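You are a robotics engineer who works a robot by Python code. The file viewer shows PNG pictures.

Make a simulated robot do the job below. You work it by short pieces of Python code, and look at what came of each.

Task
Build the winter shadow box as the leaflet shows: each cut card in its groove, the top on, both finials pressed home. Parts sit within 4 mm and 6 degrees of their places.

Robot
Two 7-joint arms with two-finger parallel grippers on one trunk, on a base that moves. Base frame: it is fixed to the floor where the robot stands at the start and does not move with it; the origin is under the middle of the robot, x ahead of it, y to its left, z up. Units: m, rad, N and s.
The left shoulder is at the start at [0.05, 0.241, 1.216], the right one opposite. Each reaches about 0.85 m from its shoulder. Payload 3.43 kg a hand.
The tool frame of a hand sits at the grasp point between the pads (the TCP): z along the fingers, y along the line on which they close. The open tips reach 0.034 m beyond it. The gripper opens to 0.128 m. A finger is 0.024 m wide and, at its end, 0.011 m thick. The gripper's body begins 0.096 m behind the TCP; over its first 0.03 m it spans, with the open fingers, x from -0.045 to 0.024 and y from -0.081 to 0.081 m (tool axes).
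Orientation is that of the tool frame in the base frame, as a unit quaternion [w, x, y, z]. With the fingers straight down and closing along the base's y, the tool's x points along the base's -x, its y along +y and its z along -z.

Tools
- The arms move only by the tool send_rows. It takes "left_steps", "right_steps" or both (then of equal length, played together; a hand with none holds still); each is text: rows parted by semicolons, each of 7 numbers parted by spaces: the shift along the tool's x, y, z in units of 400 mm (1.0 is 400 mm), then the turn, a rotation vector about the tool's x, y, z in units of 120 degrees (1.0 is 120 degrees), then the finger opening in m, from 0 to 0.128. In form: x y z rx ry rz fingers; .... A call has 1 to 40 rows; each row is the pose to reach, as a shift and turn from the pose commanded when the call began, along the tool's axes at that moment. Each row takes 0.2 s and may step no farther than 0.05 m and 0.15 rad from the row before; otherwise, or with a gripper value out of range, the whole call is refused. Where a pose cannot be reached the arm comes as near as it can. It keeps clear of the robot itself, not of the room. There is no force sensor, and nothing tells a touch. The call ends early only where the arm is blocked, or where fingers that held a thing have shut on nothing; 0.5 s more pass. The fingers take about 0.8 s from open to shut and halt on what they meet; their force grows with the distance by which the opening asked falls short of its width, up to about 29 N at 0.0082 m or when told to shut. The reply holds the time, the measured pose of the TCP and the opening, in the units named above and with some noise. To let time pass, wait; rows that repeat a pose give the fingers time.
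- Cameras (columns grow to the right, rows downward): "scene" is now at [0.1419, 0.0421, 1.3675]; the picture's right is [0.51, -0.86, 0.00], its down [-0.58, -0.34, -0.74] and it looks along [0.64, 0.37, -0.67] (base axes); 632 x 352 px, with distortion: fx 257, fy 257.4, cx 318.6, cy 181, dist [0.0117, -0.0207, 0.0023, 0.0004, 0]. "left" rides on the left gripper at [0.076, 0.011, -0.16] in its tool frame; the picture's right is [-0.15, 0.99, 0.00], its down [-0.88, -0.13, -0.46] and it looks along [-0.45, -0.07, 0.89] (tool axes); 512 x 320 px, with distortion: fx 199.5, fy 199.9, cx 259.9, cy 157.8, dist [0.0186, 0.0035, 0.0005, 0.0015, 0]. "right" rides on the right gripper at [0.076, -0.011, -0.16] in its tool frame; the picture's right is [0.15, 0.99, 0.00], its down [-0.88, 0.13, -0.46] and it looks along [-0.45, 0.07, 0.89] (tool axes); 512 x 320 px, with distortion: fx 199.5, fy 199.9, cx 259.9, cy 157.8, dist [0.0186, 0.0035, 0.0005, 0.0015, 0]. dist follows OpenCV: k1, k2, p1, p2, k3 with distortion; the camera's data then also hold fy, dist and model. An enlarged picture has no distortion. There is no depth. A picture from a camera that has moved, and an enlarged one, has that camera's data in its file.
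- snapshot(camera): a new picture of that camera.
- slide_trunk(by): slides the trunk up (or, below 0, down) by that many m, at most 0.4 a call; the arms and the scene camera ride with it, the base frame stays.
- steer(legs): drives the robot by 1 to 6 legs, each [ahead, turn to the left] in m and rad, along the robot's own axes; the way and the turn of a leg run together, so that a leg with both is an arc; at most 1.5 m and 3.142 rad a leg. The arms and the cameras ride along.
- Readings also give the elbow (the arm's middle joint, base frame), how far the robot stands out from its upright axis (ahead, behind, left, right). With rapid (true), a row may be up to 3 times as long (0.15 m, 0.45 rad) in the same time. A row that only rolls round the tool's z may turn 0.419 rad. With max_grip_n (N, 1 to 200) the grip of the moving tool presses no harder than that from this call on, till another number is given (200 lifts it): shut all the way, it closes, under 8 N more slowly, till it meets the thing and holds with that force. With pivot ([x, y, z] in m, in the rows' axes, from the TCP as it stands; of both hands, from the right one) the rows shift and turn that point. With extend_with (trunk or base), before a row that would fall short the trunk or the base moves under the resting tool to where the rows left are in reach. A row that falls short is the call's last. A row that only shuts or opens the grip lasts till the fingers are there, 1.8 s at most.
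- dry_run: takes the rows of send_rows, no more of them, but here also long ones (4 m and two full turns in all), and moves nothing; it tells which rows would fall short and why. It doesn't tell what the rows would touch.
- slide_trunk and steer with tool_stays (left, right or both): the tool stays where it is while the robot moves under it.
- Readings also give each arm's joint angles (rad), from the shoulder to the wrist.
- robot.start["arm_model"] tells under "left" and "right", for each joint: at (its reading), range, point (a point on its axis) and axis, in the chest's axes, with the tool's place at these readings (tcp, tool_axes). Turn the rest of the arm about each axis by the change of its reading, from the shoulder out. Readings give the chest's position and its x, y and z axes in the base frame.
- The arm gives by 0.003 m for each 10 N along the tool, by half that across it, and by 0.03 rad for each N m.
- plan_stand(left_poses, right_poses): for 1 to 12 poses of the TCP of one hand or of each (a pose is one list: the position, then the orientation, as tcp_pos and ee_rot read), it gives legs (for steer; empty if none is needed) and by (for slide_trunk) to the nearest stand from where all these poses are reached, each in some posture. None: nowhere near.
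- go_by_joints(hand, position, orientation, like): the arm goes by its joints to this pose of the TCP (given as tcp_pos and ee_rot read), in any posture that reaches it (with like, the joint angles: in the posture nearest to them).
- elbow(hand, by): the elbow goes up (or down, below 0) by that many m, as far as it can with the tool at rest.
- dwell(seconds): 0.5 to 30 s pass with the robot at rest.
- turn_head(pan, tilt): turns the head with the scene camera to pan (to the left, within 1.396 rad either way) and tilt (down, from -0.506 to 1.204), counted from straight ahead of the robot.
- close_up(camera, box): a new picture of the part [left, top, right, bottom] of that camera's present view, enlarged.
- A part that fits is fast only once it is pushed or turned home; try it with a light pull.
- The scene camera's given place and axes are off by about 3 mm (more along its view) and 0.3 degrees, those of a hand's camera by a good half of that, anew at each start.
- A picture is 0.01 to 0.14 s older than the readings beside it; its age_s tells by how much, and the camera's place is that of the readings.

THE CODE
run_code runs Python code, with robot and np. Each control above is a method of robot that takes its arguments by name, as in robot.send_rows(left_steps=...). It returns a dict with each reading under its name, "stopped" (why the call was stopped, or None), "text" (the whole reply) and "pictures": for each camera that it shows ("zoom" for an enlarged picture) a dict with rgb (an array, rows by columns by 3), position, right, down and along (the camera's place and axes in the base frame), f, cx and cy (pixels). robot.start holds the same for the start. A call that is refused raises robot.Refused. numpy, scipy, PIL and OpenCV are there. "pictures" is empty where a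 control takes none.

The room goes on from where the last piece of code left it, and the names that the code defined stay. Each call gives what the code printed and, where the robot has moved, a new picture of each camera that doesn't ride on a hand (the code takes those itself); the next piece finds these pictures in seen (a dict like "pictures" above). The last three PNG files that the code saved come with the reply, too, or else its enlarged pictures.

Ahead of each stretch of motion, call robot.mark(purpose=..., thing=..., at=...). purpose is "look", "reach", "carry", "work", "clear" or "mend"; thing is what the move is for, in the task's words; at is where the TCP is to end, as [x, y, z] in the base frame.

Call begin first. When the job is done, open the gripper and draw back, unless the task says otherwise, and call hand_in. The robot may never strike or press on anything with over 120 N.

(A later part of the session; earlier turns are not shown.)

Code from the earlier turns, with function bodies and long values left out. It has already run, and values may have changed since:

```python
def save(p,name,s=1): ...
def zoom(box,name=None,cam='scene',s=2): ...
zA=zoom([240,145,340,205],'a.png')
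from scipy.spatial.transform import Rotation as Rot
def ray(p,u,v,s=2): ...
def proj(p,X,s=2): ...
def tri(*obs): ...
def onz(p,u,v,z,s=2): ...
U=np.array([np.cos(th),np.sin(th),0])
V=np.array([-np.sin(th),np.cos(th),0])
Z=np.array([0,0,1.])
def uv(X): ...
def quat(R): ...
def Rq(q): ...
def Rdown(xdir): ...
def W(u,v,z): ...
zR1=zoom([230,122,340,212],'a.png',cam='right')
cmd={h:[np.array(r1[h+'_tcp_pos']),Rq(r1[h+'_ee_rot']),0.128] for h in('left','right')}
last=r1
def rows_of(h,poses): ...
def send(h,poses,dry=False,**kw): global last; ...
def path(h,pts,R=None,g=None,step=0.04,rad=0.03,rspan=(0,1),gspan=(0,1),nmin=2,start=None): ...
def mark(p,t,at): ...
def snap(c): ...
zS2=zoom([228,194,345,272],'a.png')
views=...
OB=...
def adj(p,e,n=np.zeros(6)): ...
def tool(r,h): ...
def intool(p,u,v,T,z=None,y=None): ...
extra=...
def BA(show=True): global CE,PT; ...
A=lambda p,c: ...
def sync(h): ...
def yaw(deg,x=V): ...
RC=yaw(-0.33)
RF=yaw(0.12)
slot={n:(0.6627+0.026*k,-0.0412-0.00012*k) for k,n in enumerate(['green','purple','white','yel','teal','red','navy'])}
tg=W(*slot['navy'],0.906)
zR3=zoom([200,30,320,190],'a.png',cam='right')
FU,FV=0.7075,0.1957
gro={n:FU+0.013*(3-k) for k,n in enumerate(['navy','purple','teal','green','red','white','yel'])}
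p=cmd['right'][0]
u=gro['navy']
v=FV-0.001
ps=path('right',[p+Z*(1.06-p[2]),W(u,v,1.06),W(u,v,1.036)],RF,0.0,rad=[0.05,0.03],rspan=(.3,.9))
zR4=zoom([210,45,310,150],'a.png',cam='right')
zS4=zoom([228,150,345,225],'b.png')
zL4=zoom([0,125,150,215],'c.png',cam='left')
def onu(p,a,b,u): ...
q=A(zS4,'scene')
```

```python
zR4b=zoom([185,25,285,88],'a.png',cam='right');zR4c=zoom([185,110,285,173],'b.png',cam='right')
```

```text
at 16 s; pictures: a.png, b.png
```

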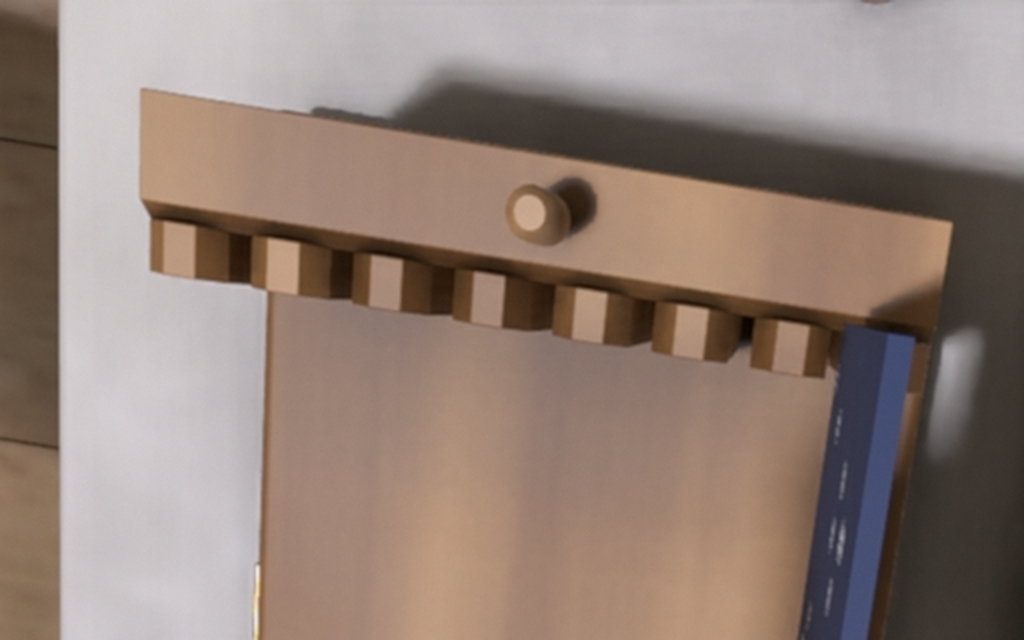

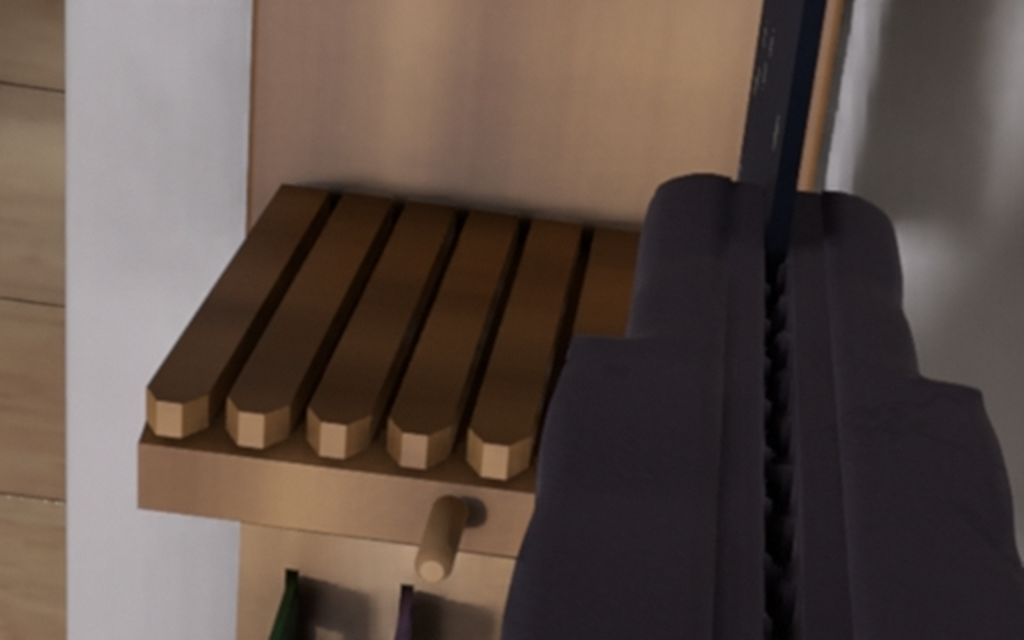

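```python
views.update(zR4b=(zR4b,'right','r4'),zR4c=(zR4c,'right','r4'),zR4=(zR4,'right','r4'),zR3=(zR3,'right','r3'))
OB['zR4b']=dict(LFo=(141,88),LFi=(140,199),LBo=(952,222),pL=(529,212))
OB['zR4c']=dict(RFo=(138,507),RFi=(139,442),pR=(431,571))
OB['zR4']=dict(hR=(826,285),tFR=(669,298),tBR=(967,344))
OB['zR3']=dict(f2=(634,322),redL=(406,87),tealL=(323,74),yelL=(191,52))
BA(False)
for n in 'LFo LBo RFo RBo pL pR greenL greenR redL hL hR f1 f2'.split(): print(n,uv(PT[n]))
q=A(zR4b,'right');print([uv(onz(q,*a,.906))[0].round(4) for a in [(179,249),(283,265),(386,283),(488,299),(590,316),(691,333),(791,349)]],uv(onz(q,845,326,.922)),uv(onz(q,801,638,.917)))
q=A(zR4c,'right');print([uv(onz(q,*a,.906))[0].round(4) for a in [(169,419),(250,430),(332,442),(414,452),(494,463)]],uv(onz(q,738,180,.917)))
print(extra[0](CE))
```

```text
scene [ 0.8 -0.3  1.9 -1.2 -0.2 -2.4]
left [-0.7 -1.8 -1.7 -1.6  4.4  3.7]
right [ 0.6 -0.3 -2.4  1.4  1.4  0.2]
LFo [0.6564 0.286  0.9061]
LBo [0.757  0.2866 0.9063]
RFo [0.6572 0.107  0.9058]
RBo [0.7576 0.1073 0.9063]
pL [0.7066 0.2793 0.9263]
pR [0.7073 0.1138 0.926 ]
greenL [0.6686 0.0344 0.8894]
greenR [ 0.6674 -0.1153  0.8895]
redL [0.7884 0.0342 0.8899]
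hL [0.8464 0.3923 0.7864]
hR [0.8453 0.2259 0.7874]
f1 [0.7457 0.331  0.7993]
f2 [ 0.8594 -0.0255  0.7985]
[np.float64(0.661), np.float64(0.674), np.float64(0.6871), np.float64(0.7), np.float64(0.7131), np.float64(0.7261), np.float64(0.739)] [0.7449 0.2733 0.922 ] [0.7454 0.2363 0.917 ]
[np.float64(0.6617), np.float64(0.6745), np.float64(0.6876), np.float64(0.7007), np.float64(0.7135)] [0.7453 0.1801 0.917 ]
[np.float64(1.2499425436342886)]
at 16 s; pictures: none, as the robot has not moved
```

```python
FU,FV=0.7070,0.1966;RF=yaw(0.22)
gro={n:FU+0.013*(3-k) for k,n in enumerate(['navy','purple','teal','green','red','white','yel'])}
ps=[(W(0.7459,0.1933,z),RF,0.0) for z in (1.032,1.025,1.018,1.011,1.003)]
r5=send('right',ps)
zoom([210,35,310,150],'a.png',cam='right');zS5=zoom([228,165,345,240],'b.png');zoom([0,125,150,215],'c.png',cam='left');
```

```text
right 5 rows t 16.9 uvz [0.7457 0.1926 1.0029] err mm [-0.2 -0.7 -0.1] rot err mrad [ 2.  1. -1.] grip 0.0008 stopped None
at 17 s; pictures: scene, a.png, b.png, c.png
```

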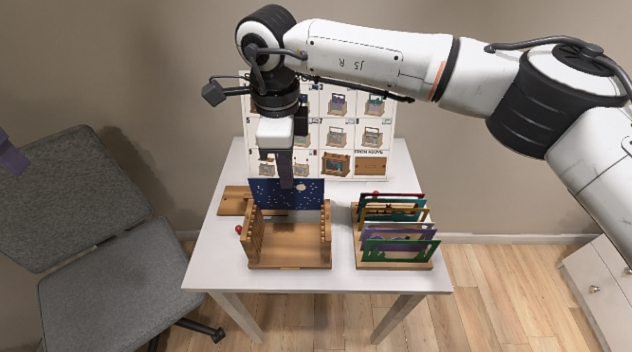

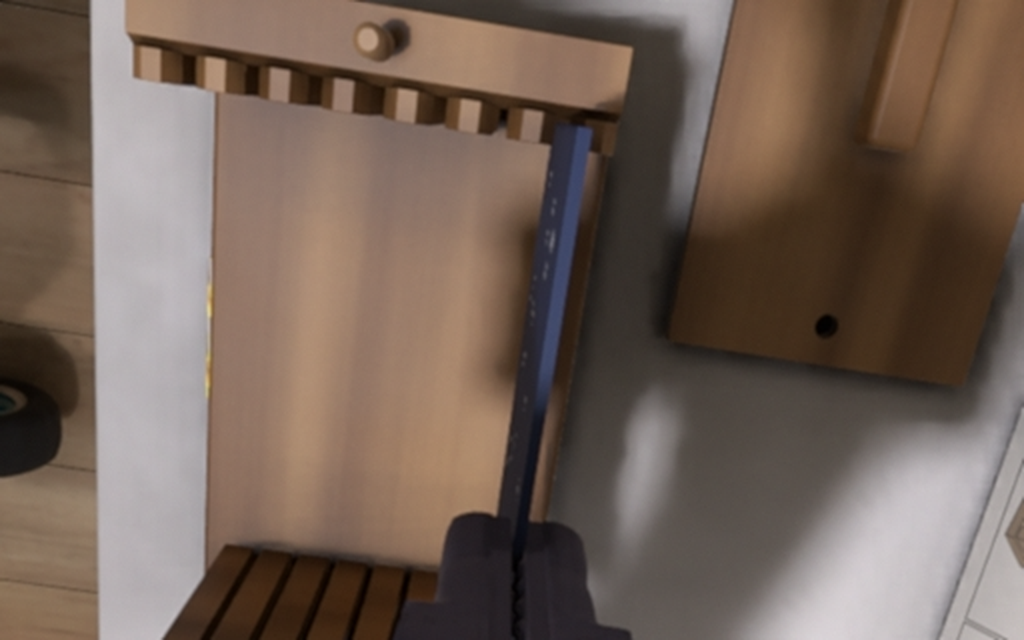

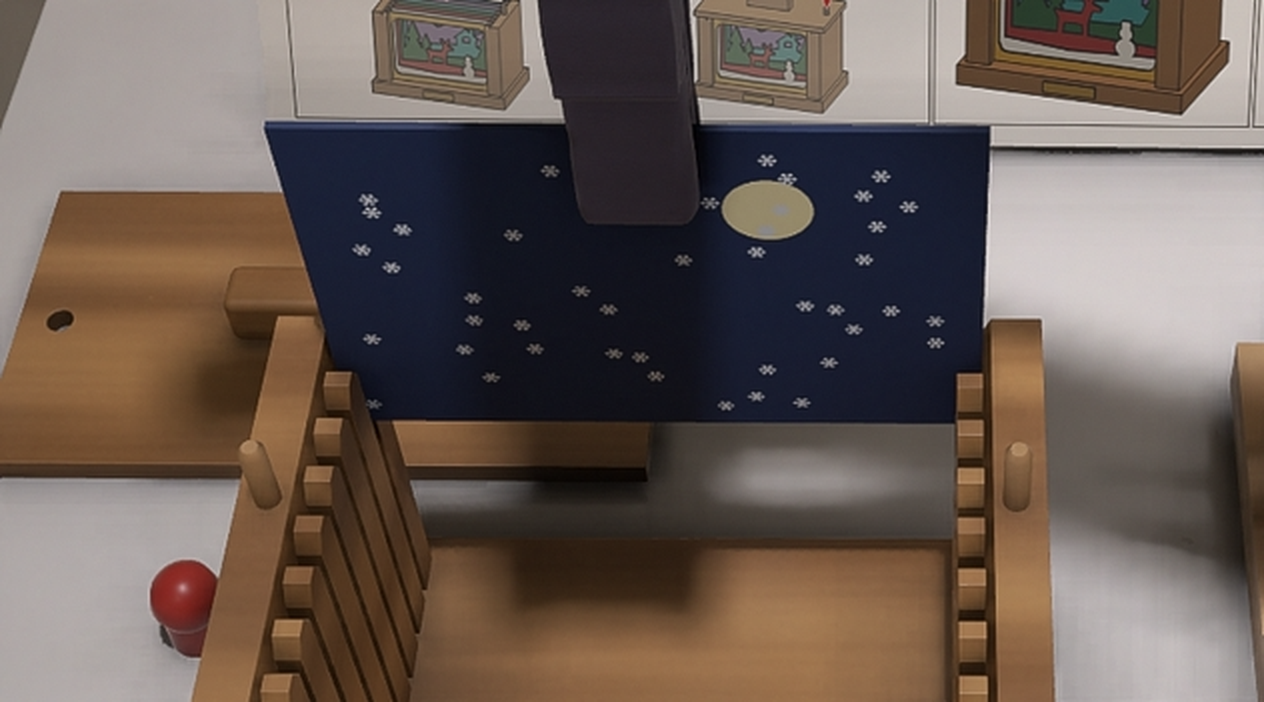

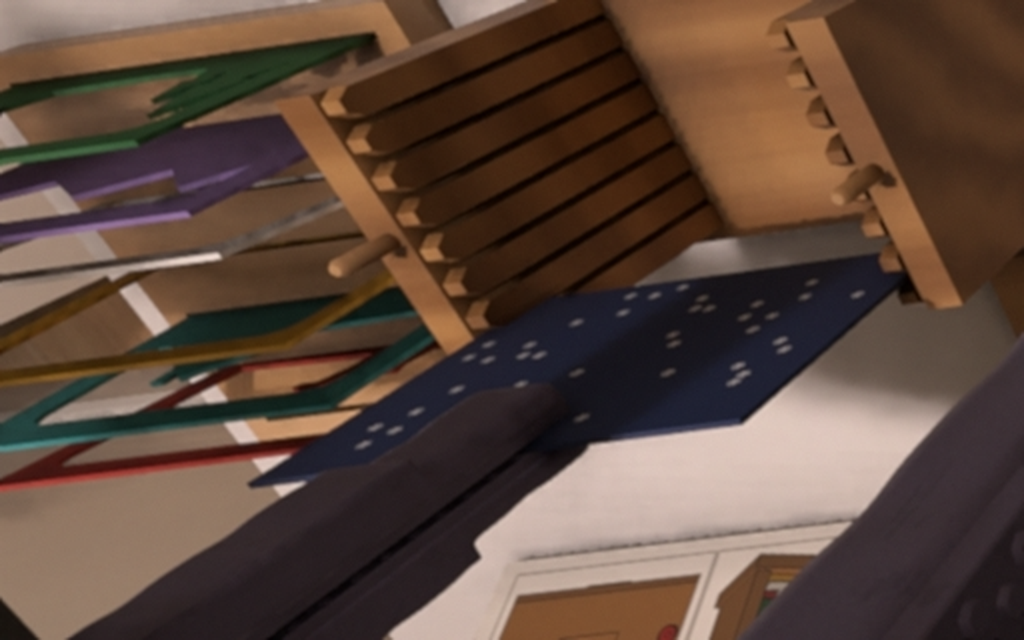

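```python
slot={n:(0.6628+0.026*k,-0.0405-0.00012*k) for k,n in enumerate(['green','purple','white','yel','teal','red','navy'])}
tg=W(0.7460,0.1948,0.9217)
r6=send('right',path('right',[tg],RF,0.0,step=0.02)+[(tg,RF,0.0125)])
zS6=zoom([228,180,345,255],'a.png')
def to_card(n,label,du=0.0,g=0.0125):
    p=cmd['right'][0];u,v=slot[n]
    mark('reach',label,W(u,v,0.913))
    return send('right',path('right',[p+Z*(0.99-p[2]),W(u+du,v,0.99),W(u+du,v,0.934)],RC,g,rad=0.04,rspan=(.2,.8)))
r7=to_card('purple','purple mountain card')
zR7=zoom([210,80,310,150],'b.png',cam='right');zL7=zoom([0,125,100,190],'c.png',cam='left');
```

```text
right 7 rows t 18.7 uvz [0.7466 0.1931 0.9218] err mm [ 0.6 -1.7  0.1] rot err mrad [ 2.  1. -1.] grip 0.0127 stopped None
right 11 rows t 21.4 uvz [ 0.6874 -0.0399  0.9344] err mm [-1.4  0.8  0.4] rot err mrad [-1.  4. -0.] grip 0.0127 stopped None
at 21 s; pictures: scene, a.png, b.png, c.png
```

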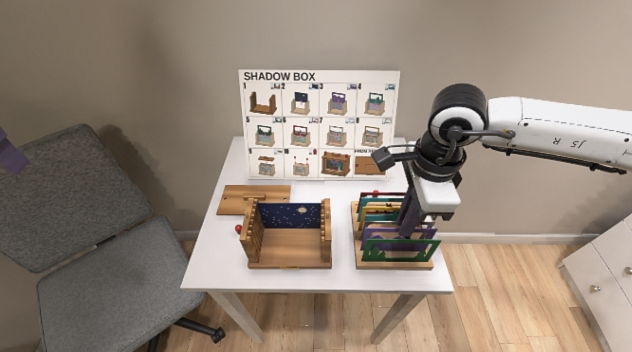

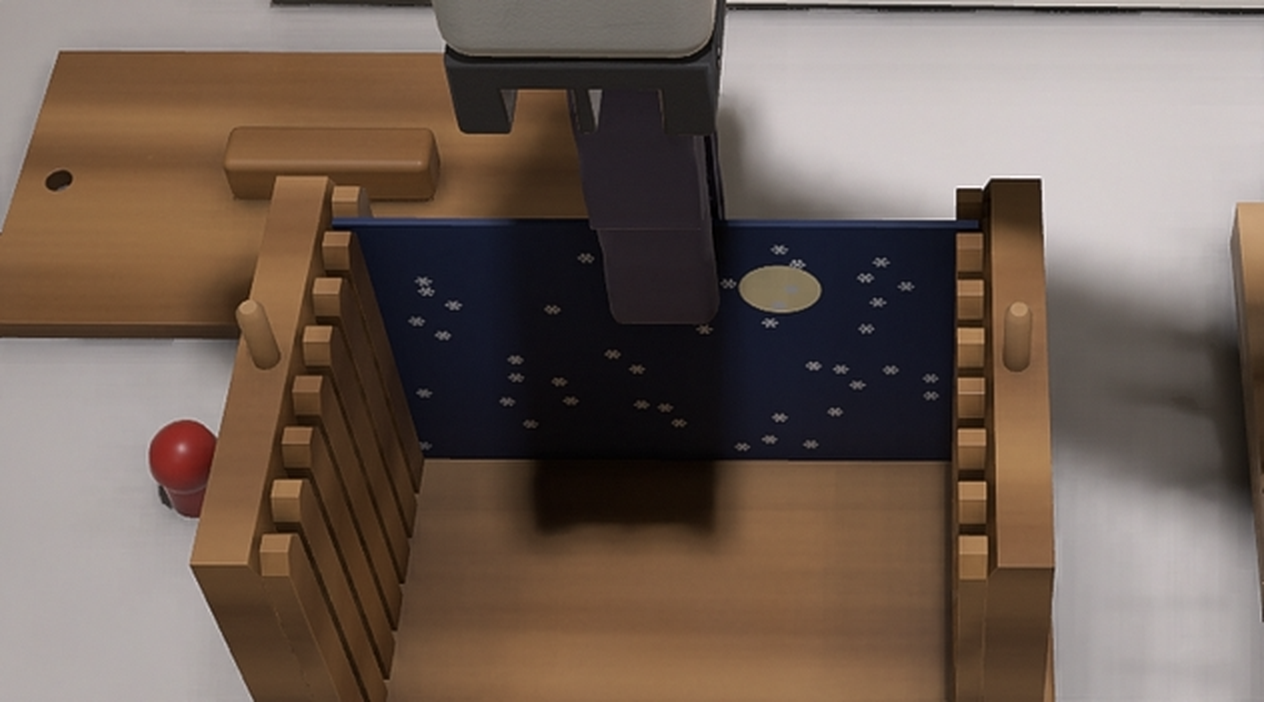

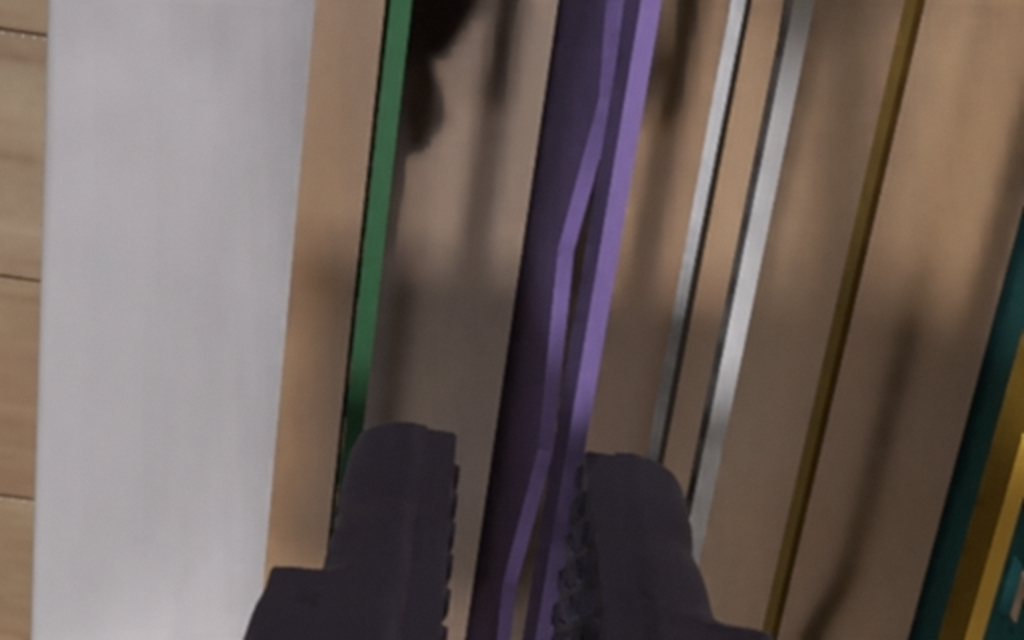

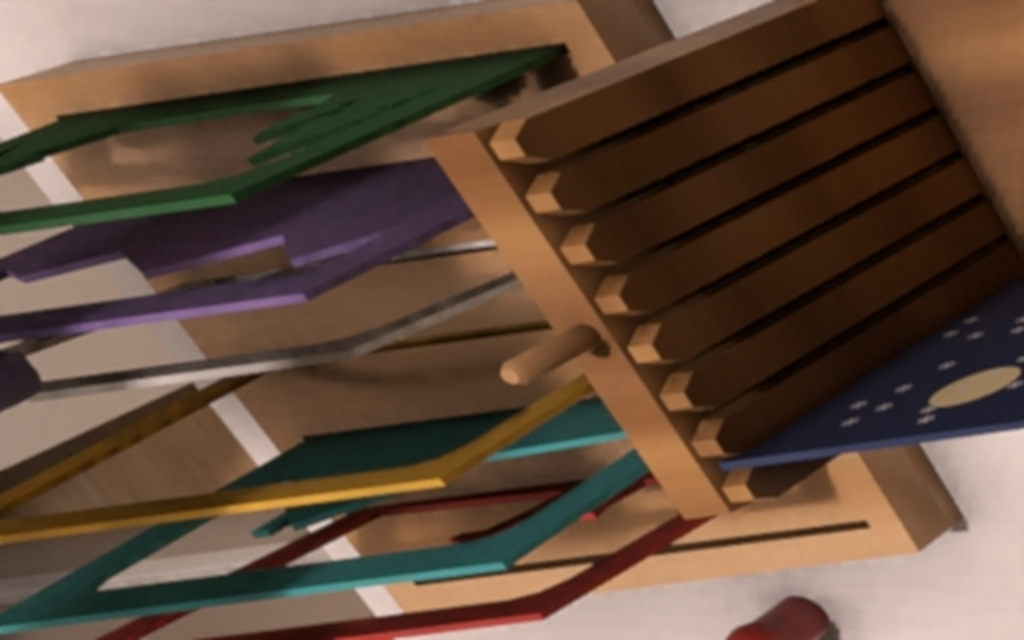

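```python
q=A(zR7,'right');print(uv(onz(q,586,445,.8897)),uv(onz(q,690,495,.8897)),uv(onz(q,583,465,.903)),uv(onz(q,690,510,.905)))
u,v=0.6916,-0.0410
ps=[(W(u,v,z),RC,0.0125) for z in (0.931,0.926,0.920,0.9132)]
r8=send('right',ps)
zoom([210,80,310,150],'a.png',cam='right');zoom([345,200,450,260],'b.png');
```

```text
[ 0.6942 -0.0314  0.8897] [ 0.7074 -0.0358  0.8897] [ 0.6931 -0.0293  0.903 ] [ 0.7055 -0.0321  0.905 ]
right 4 rows t 22.5 uvz [ 0.6914 -0.0408  0.9141] err mm [-0.2  0.2  0.9] rot err mrad [-1.  4. -0.] grip 0.0127 stopped None
at 23 s; pictures: scene, a.png, b.png
```

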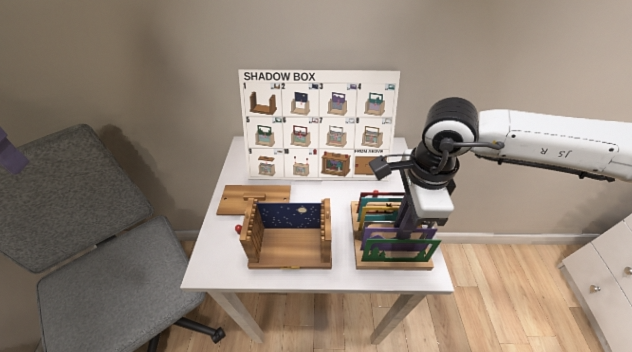

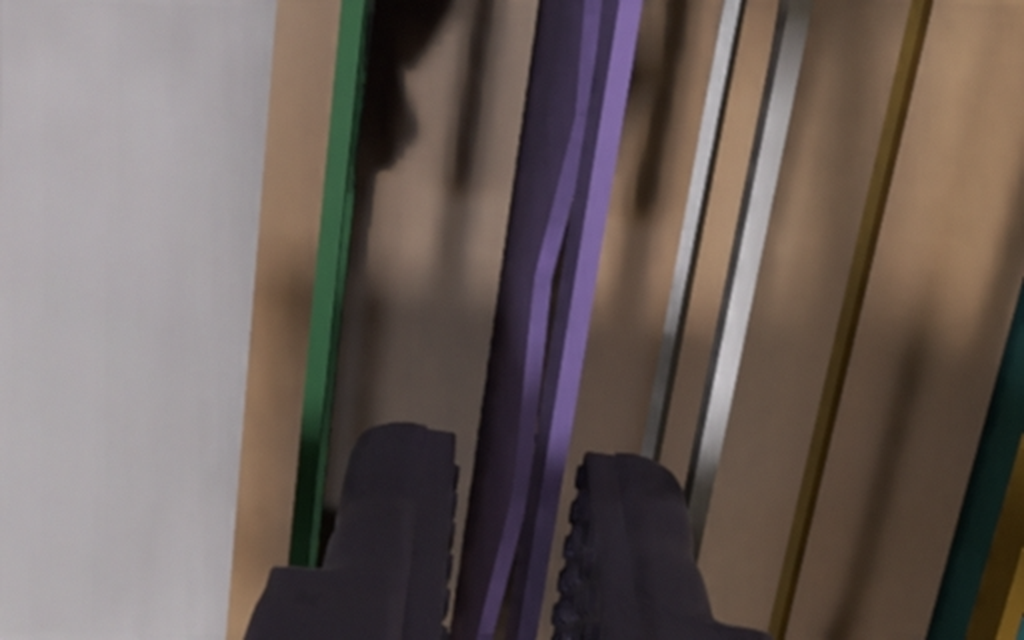

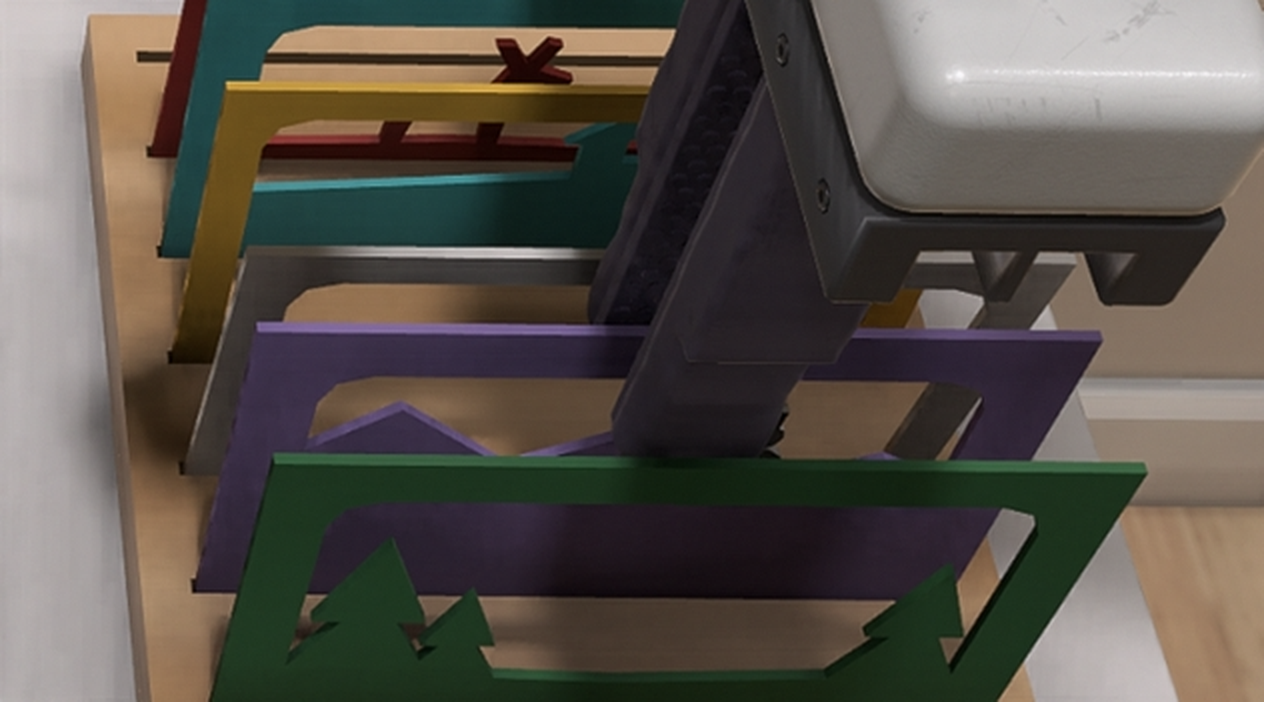

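```python
def grip_carry(n,label,pre=(),du=0.0007):
    u,v=slot[n];tg=W(u+du,v-0.0003,0.9130)
    rg=send('right',list(pre)+[(tg,RC,cmd['right'][2]),(tg,RC,0.0)])
    off=v-uv(rg['right_tcp_pos'])[1];print('card offset v',off)
    if rg['stopped']: return
    gu=gro[n];gv=FV-off
    mark('carry',label,W(gu,gv,0.9405))
    rh=send('right',path('right',[W(u,v,1.075),W(gu,gv,1.075),W(gu,gv,1.042)],RF,0.0,rad=[0.05,0.03],rspan=(.3,.9)))
    global hR_,hS_,hL_
    hR_=zoom([205,35,315,165],'a.png',cam='right');hS_=zoom([228,160,345,240],'b.png');hL_=zoom([0,120,150,210],'c.png',cam='left')
    return rg,rh,off
rg,rh,off=grip_carry('purple','purple mountain card')
```

```text
right 2 rows t 23.4 uvz [ 0.6899 -0.0382  0.9147] err mm [0.4 2.7 1.7] rot err mrad [-1.  4. -0.] grip 0.0008 stopped None
card offset v -0.0023830658098359728
right 13 rows t 26.5 uvz [0.7339 0.1977 1.0416] err mm [ 0.9 -1.3 -0.4] rot err mrad [ 1. -2. -1.] grip 0.0008 stopped None
at 26 s; pictures: scene, a.png, b.png, c.png
```

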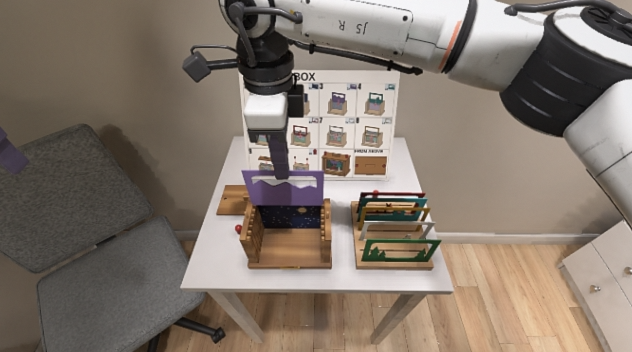

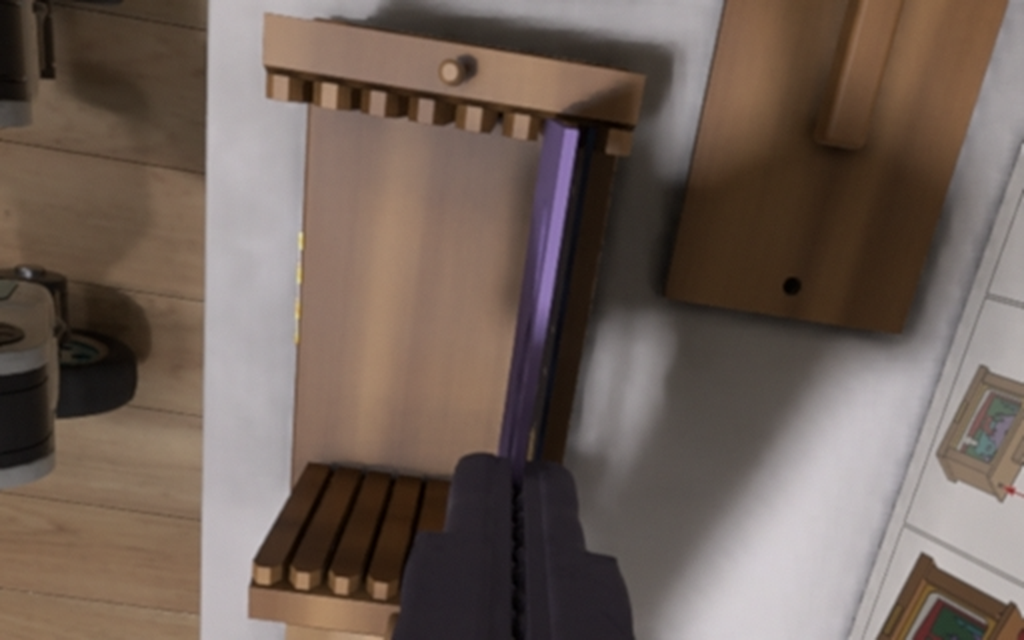

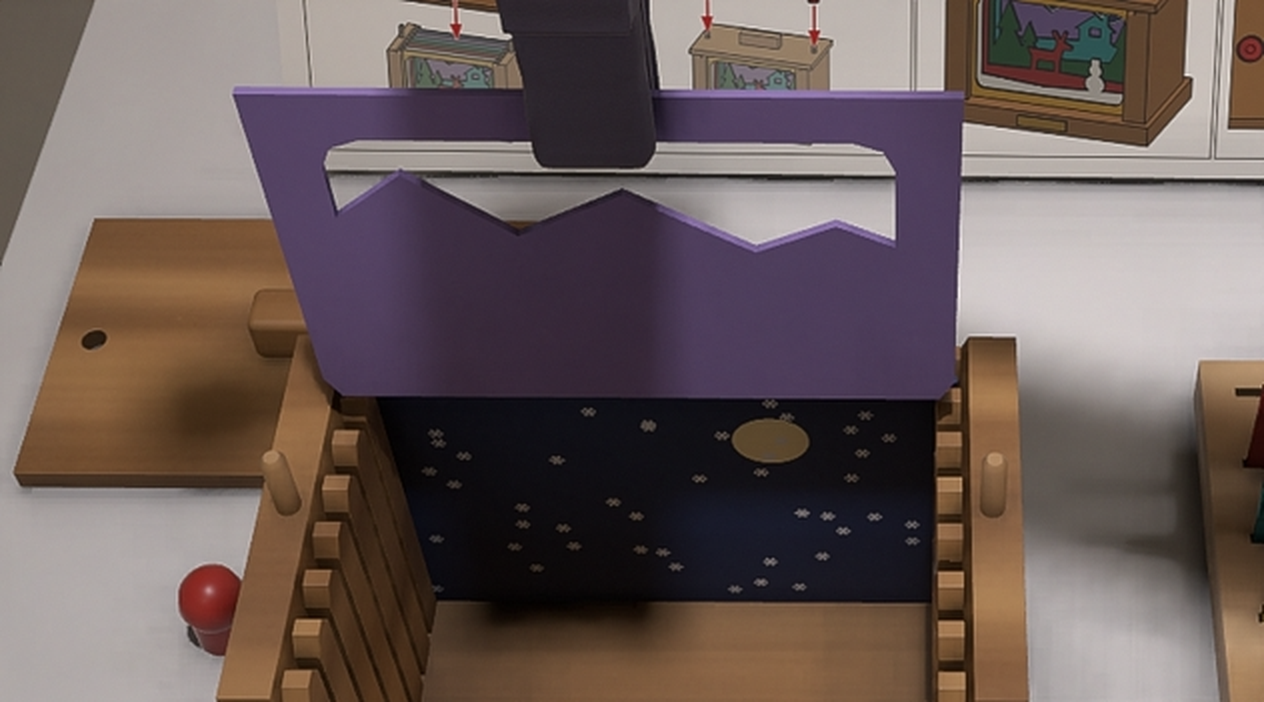

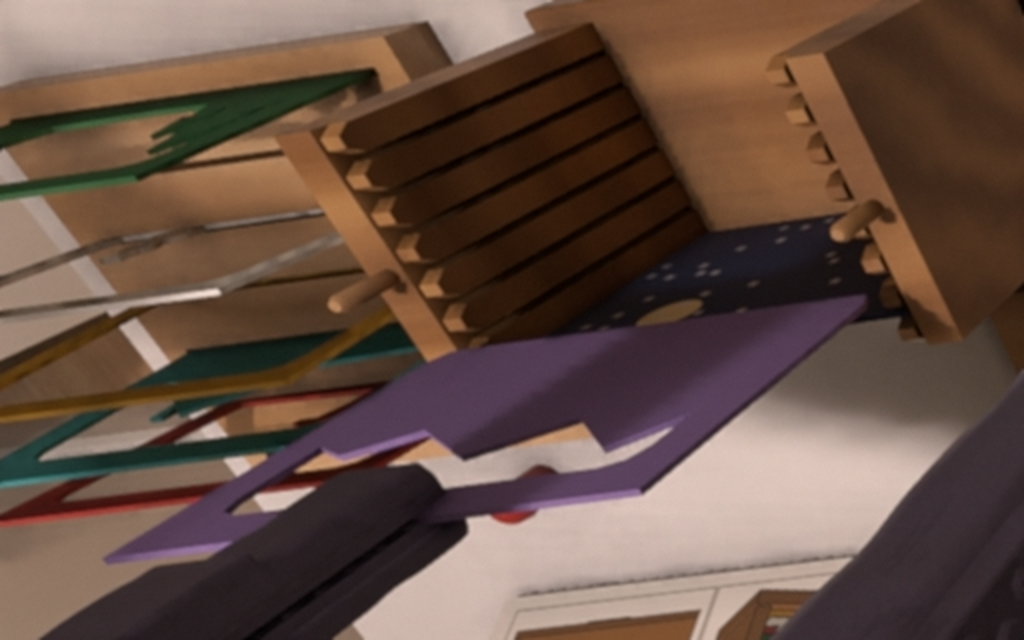

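```python
def check(n,e1,e2,peg,bl,br,tl,tr):
    q=A(hR_,'right');zb=last['right_tcp_pos'][2]-0.1295
    a=uv(onz(q,*e1,zb));b=uv(onz(q,*e2,zb));pg=uv(onz(q,*peg,.9263))
    print('edge-groove mm',1000*(a[0]+.0012-gro[n]),1000*(b[0]+.0012-gro[n]),'peg-ref mm',1000*(pg-uv(PT['pL'])))
    q=A(hS_,'scene');c=[uv(onu(q,*x,b[0])) for x in (bl,br)]+[uv(onu(q,*x,uv(last['right_tcp_pos'])[0]-.0012)) for x in (tl,tr)]
    print(np.array(c));print('bottom dv mm',1000*((c[0][1]+c[1][1])/2-FV),'top dv',1000*((c[2][1]+c[3][1])/2-FV))
check('purple',(543,140),(499,455),(450,71),(343,396),(937,399),(234,95),(964,99))
```

```text
edge-groove mm 1.9637610609233302 2.803202519063963 peg-ref mm [1.4199 1.0345 0.0461]
[[0.7346 0.2705 0.9119]
 [0.7346 0.1269 0.912 ]
 [0.7327 0.2722 1.0196]
 [0.7327 0.1223 1.0196]]
bottom dv mm 2.1321566989404572 top dv 0.6967114136213481
at 26 s; pictures: none, as the robot has not moved
```

```python
def insert(u,v,zend=0.9405):
    zs=[1.038,1.031,1.023,1.013,0.998,0.980,0.963,0.950,zend+0.002]
    tg=W(u,v,zend)
    r=send('right',[(W(u,v,z),RF,0.0) for z in zs]+[(tg,RF,0.0),(tg,RF,0.0125)])
    zoom([228,185,345,270],'a.png');zoom([205,20,315,165],'b.png',cam='right');zoom([0,120,150,210],'c.png',cam='left')
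    return r
r=insert(0.7326,0.1974)
```

```text
right 11 rows t 29.2 uvz [0.7335 0.1982 0.9401] err mm [ 0.9  0.8 -0.4] rot err mrad [ 2.  1. -1.] grip 0.0131 stopped None
at 29 s; pictures: scene, a.png, b.png, c.png
```

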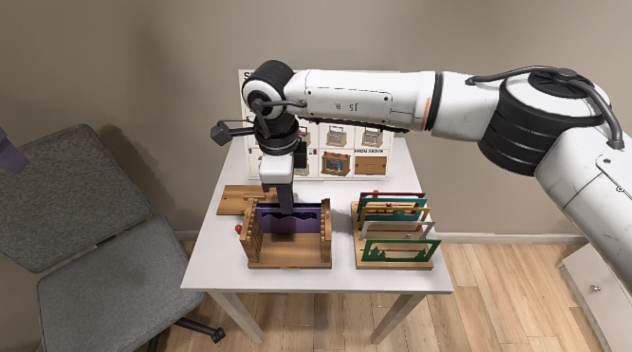

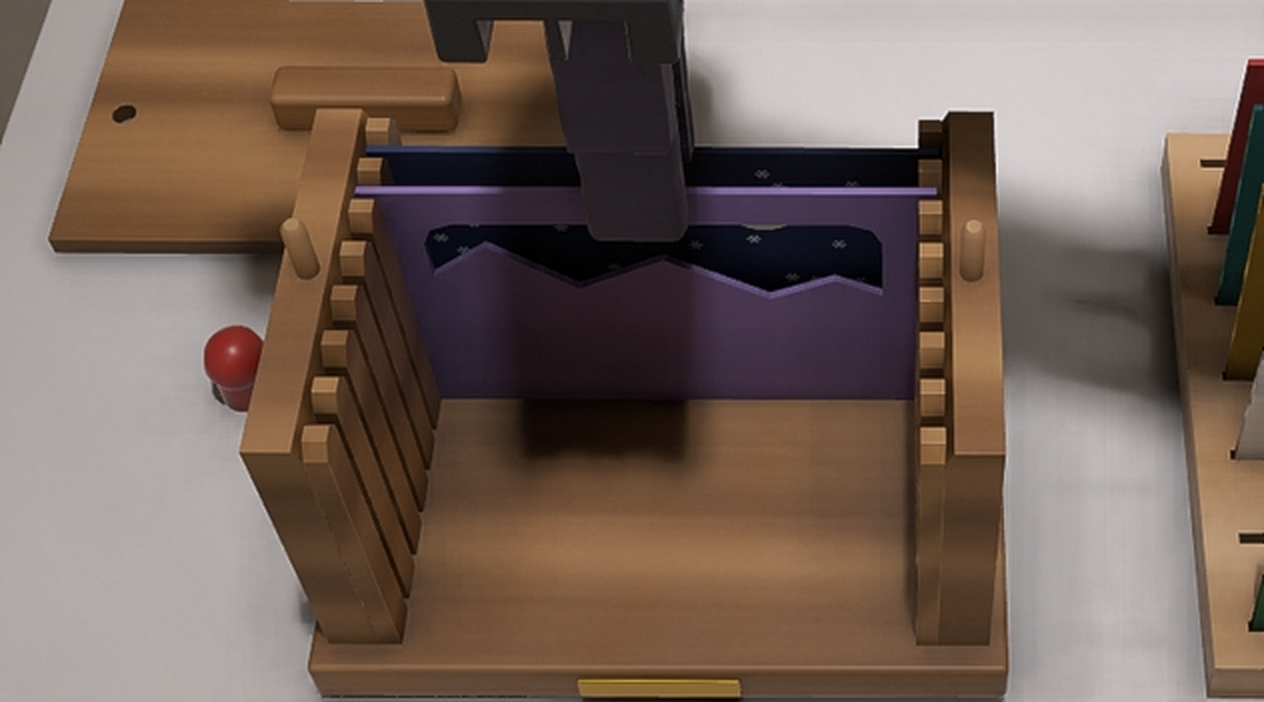

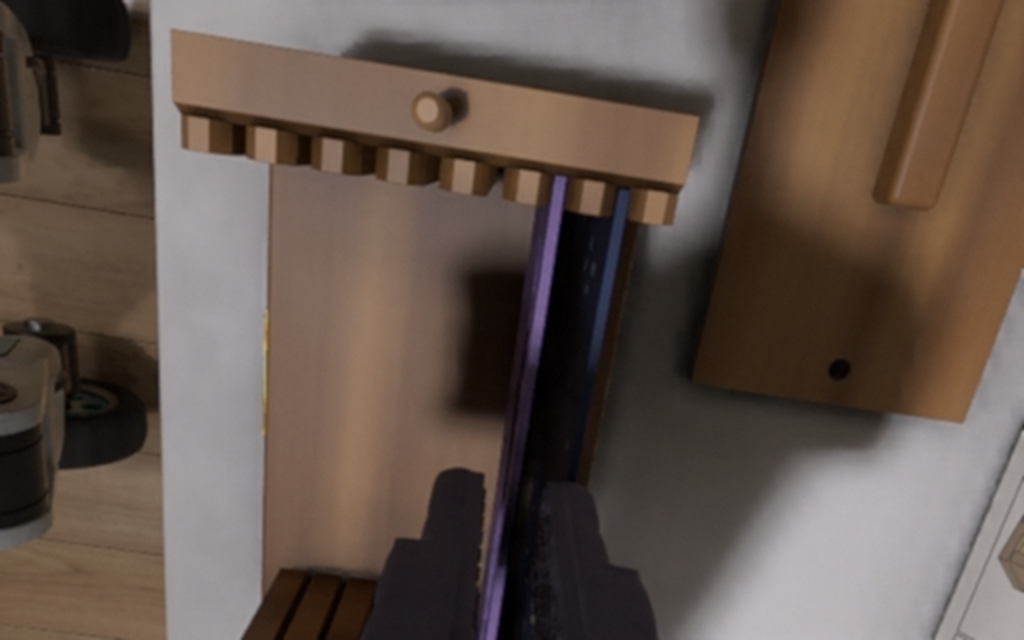

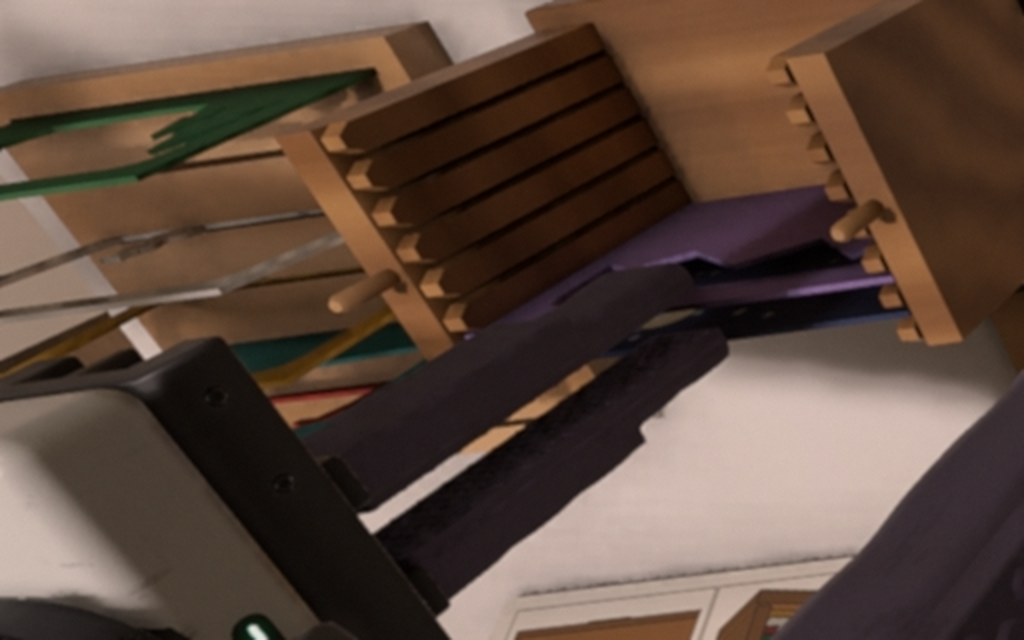

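```python
r=to_card('teal','teal cabin card',du=0.0027)
zR7=zoom([210,80,310,150],'a.png',cam='right');
print(r['right_joint angles'],r['chest position'],r['right_elbow'])
```

```text
right 10 rows t 31.6 uvz [ 0.7695 -0.0408  0.9337] err mm [-0.   0.2 -0.3] rot err mrad [-2. -4. -3.] grip 0.0131 stopped None
[1.543, 0.618, -1.682, 1.564, -1.595, 1.442, -0.611] [0.2128, 0.2044, 1.2184] [0.6343, -0.0852, 1.2078]
at 32 s; pictures: scene, a.png
```

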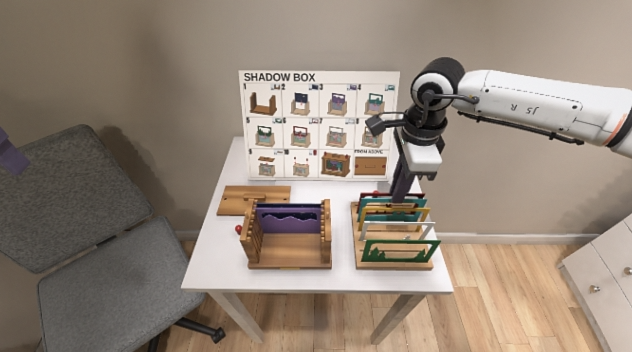

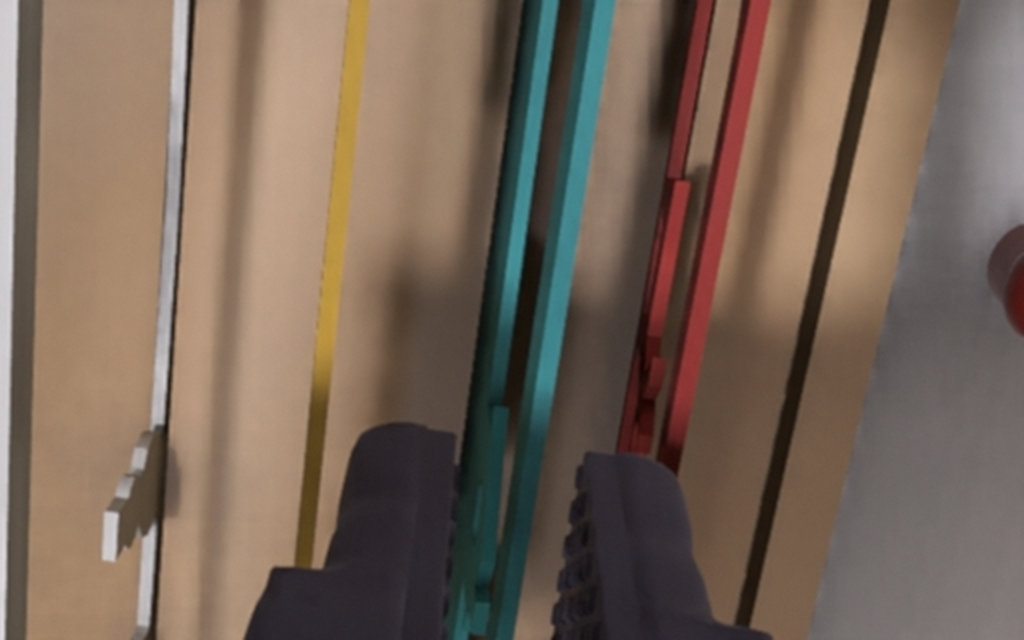

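```python
q=A(zR7,'right');print('teal back',uv(onz(q,544,445,.8897)),'red front',uv(onz(q,660,455,.8897)),'finger',uv(onz(q,583,465,.903)),uv(onz(q,690,510,.905)))
```

```text
teal back [ 0.7736 -0.0335  0.8897] red front [ 0.7874 -0.0328  0.8897] finger [ 0.7773 -0.0308  0.903 ] [ 0.7897 -0.0336  0.905 ]
at 32 s; pictures: none, as the robot has not moved
```

```python
def pre(n,du):
    u,v=slot[n];return [(W(u+du,v-0.0003,z),RC,cmd['right'][2]) for z in (0.931,0.926,0.919)]
rg,rh,off=grip_carry('teal','teal cabin card',pre('teal',0.0008),du=0.0008)
```

```text
right 5 rows t 33.4 uvz [ 0.769  -0.0412  0.9157] err mm [1.4 0.1 2.7] rot err mrad [-2. -1. -3.] grip 0.0009 stopped None
card offset v 0.00017273072662730982
right 13 rows t 36.4 uvz [0.7224 0.1969 1.0412] err mm [ 2.4  0.4 -0.8] rot err mrad [-1.  2. -3.] grip 0.0009 stopped None
at 36 s; pictures: scene, a.png, b.png, c.png
```

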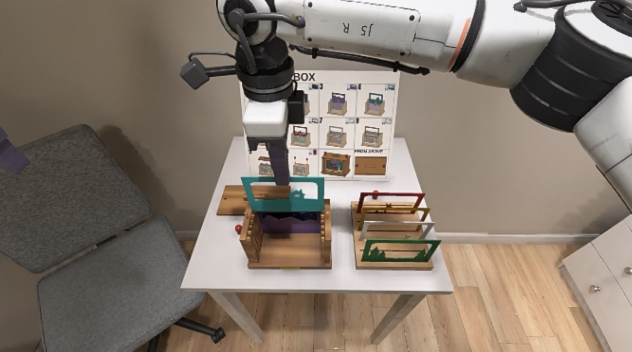

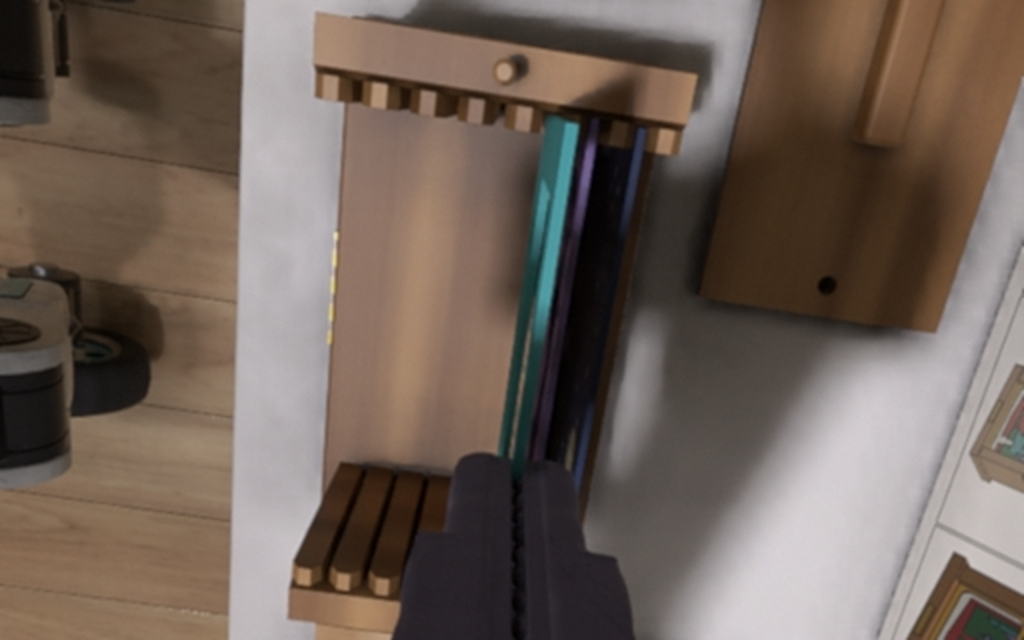

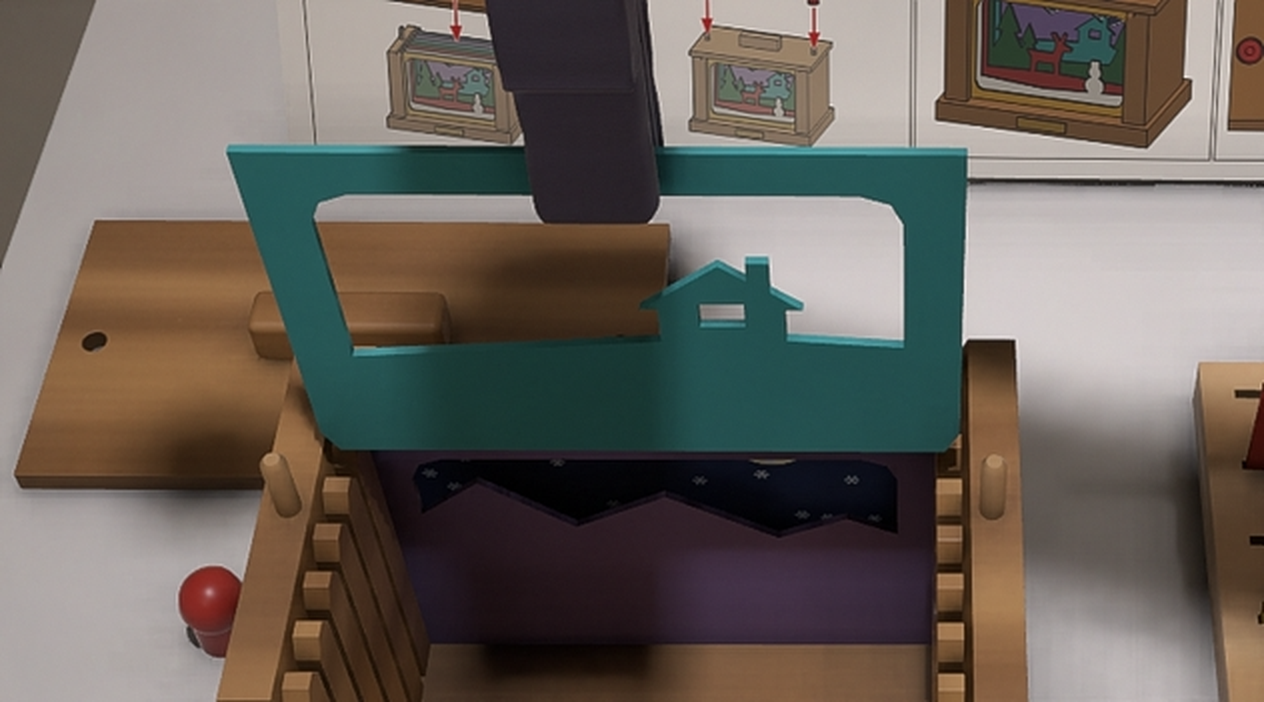

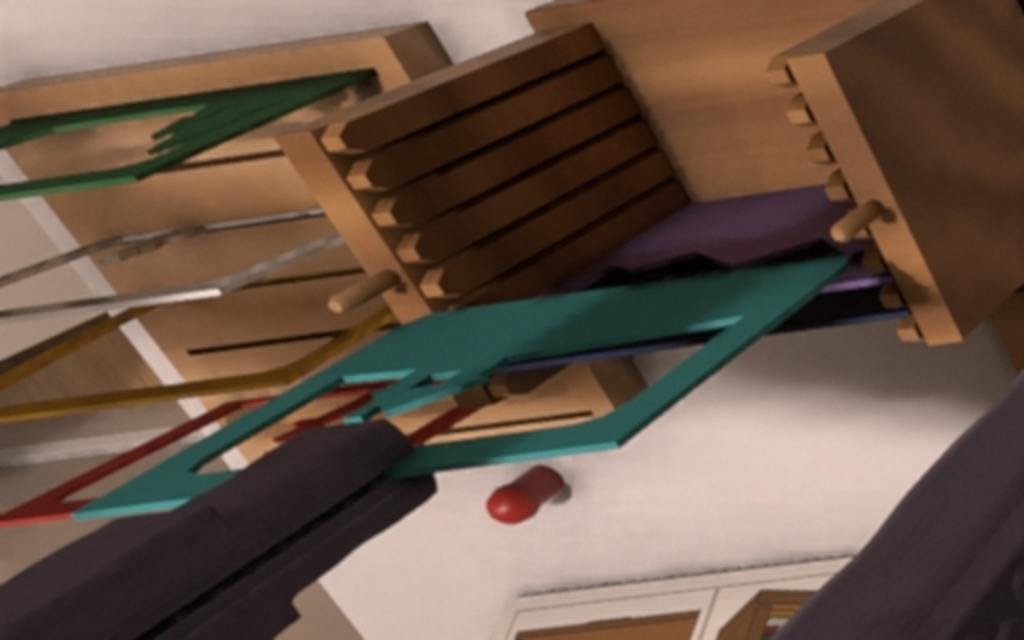

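```python
check('teal',(543,135),(498,455),(505,70),(343,448),(946,451),(227,153),(967,156))
```

```text
edge-groove mm 1.095204090501789 1.837912786351703 peg-ref mm [ 1.2157 -0.1921  0.0461]
[[0.7206 0.2684 0.9111]
 [0.7206 0.1248 0.9113]
 [0.7212 0.2724 1.0155]
 [0.7212 0.1217 1.0157]]
bottom dv mm -0.028742759558442188 top dv 0.46218679004089713
at 36 s; pictures: none, as the robot has not moved
```

```python
r=insert(0.7202,0.1964)
```

```text
right 11 rows t 39.1 uvz [0.7215 0.1969 0.9414] err mm [1.3 0.5 0.9] rot err mrad [-1.  2. -1.] grip 0.0128 stopped None
at 39 s; pictures: scene, a.png, b.png, c.png
```

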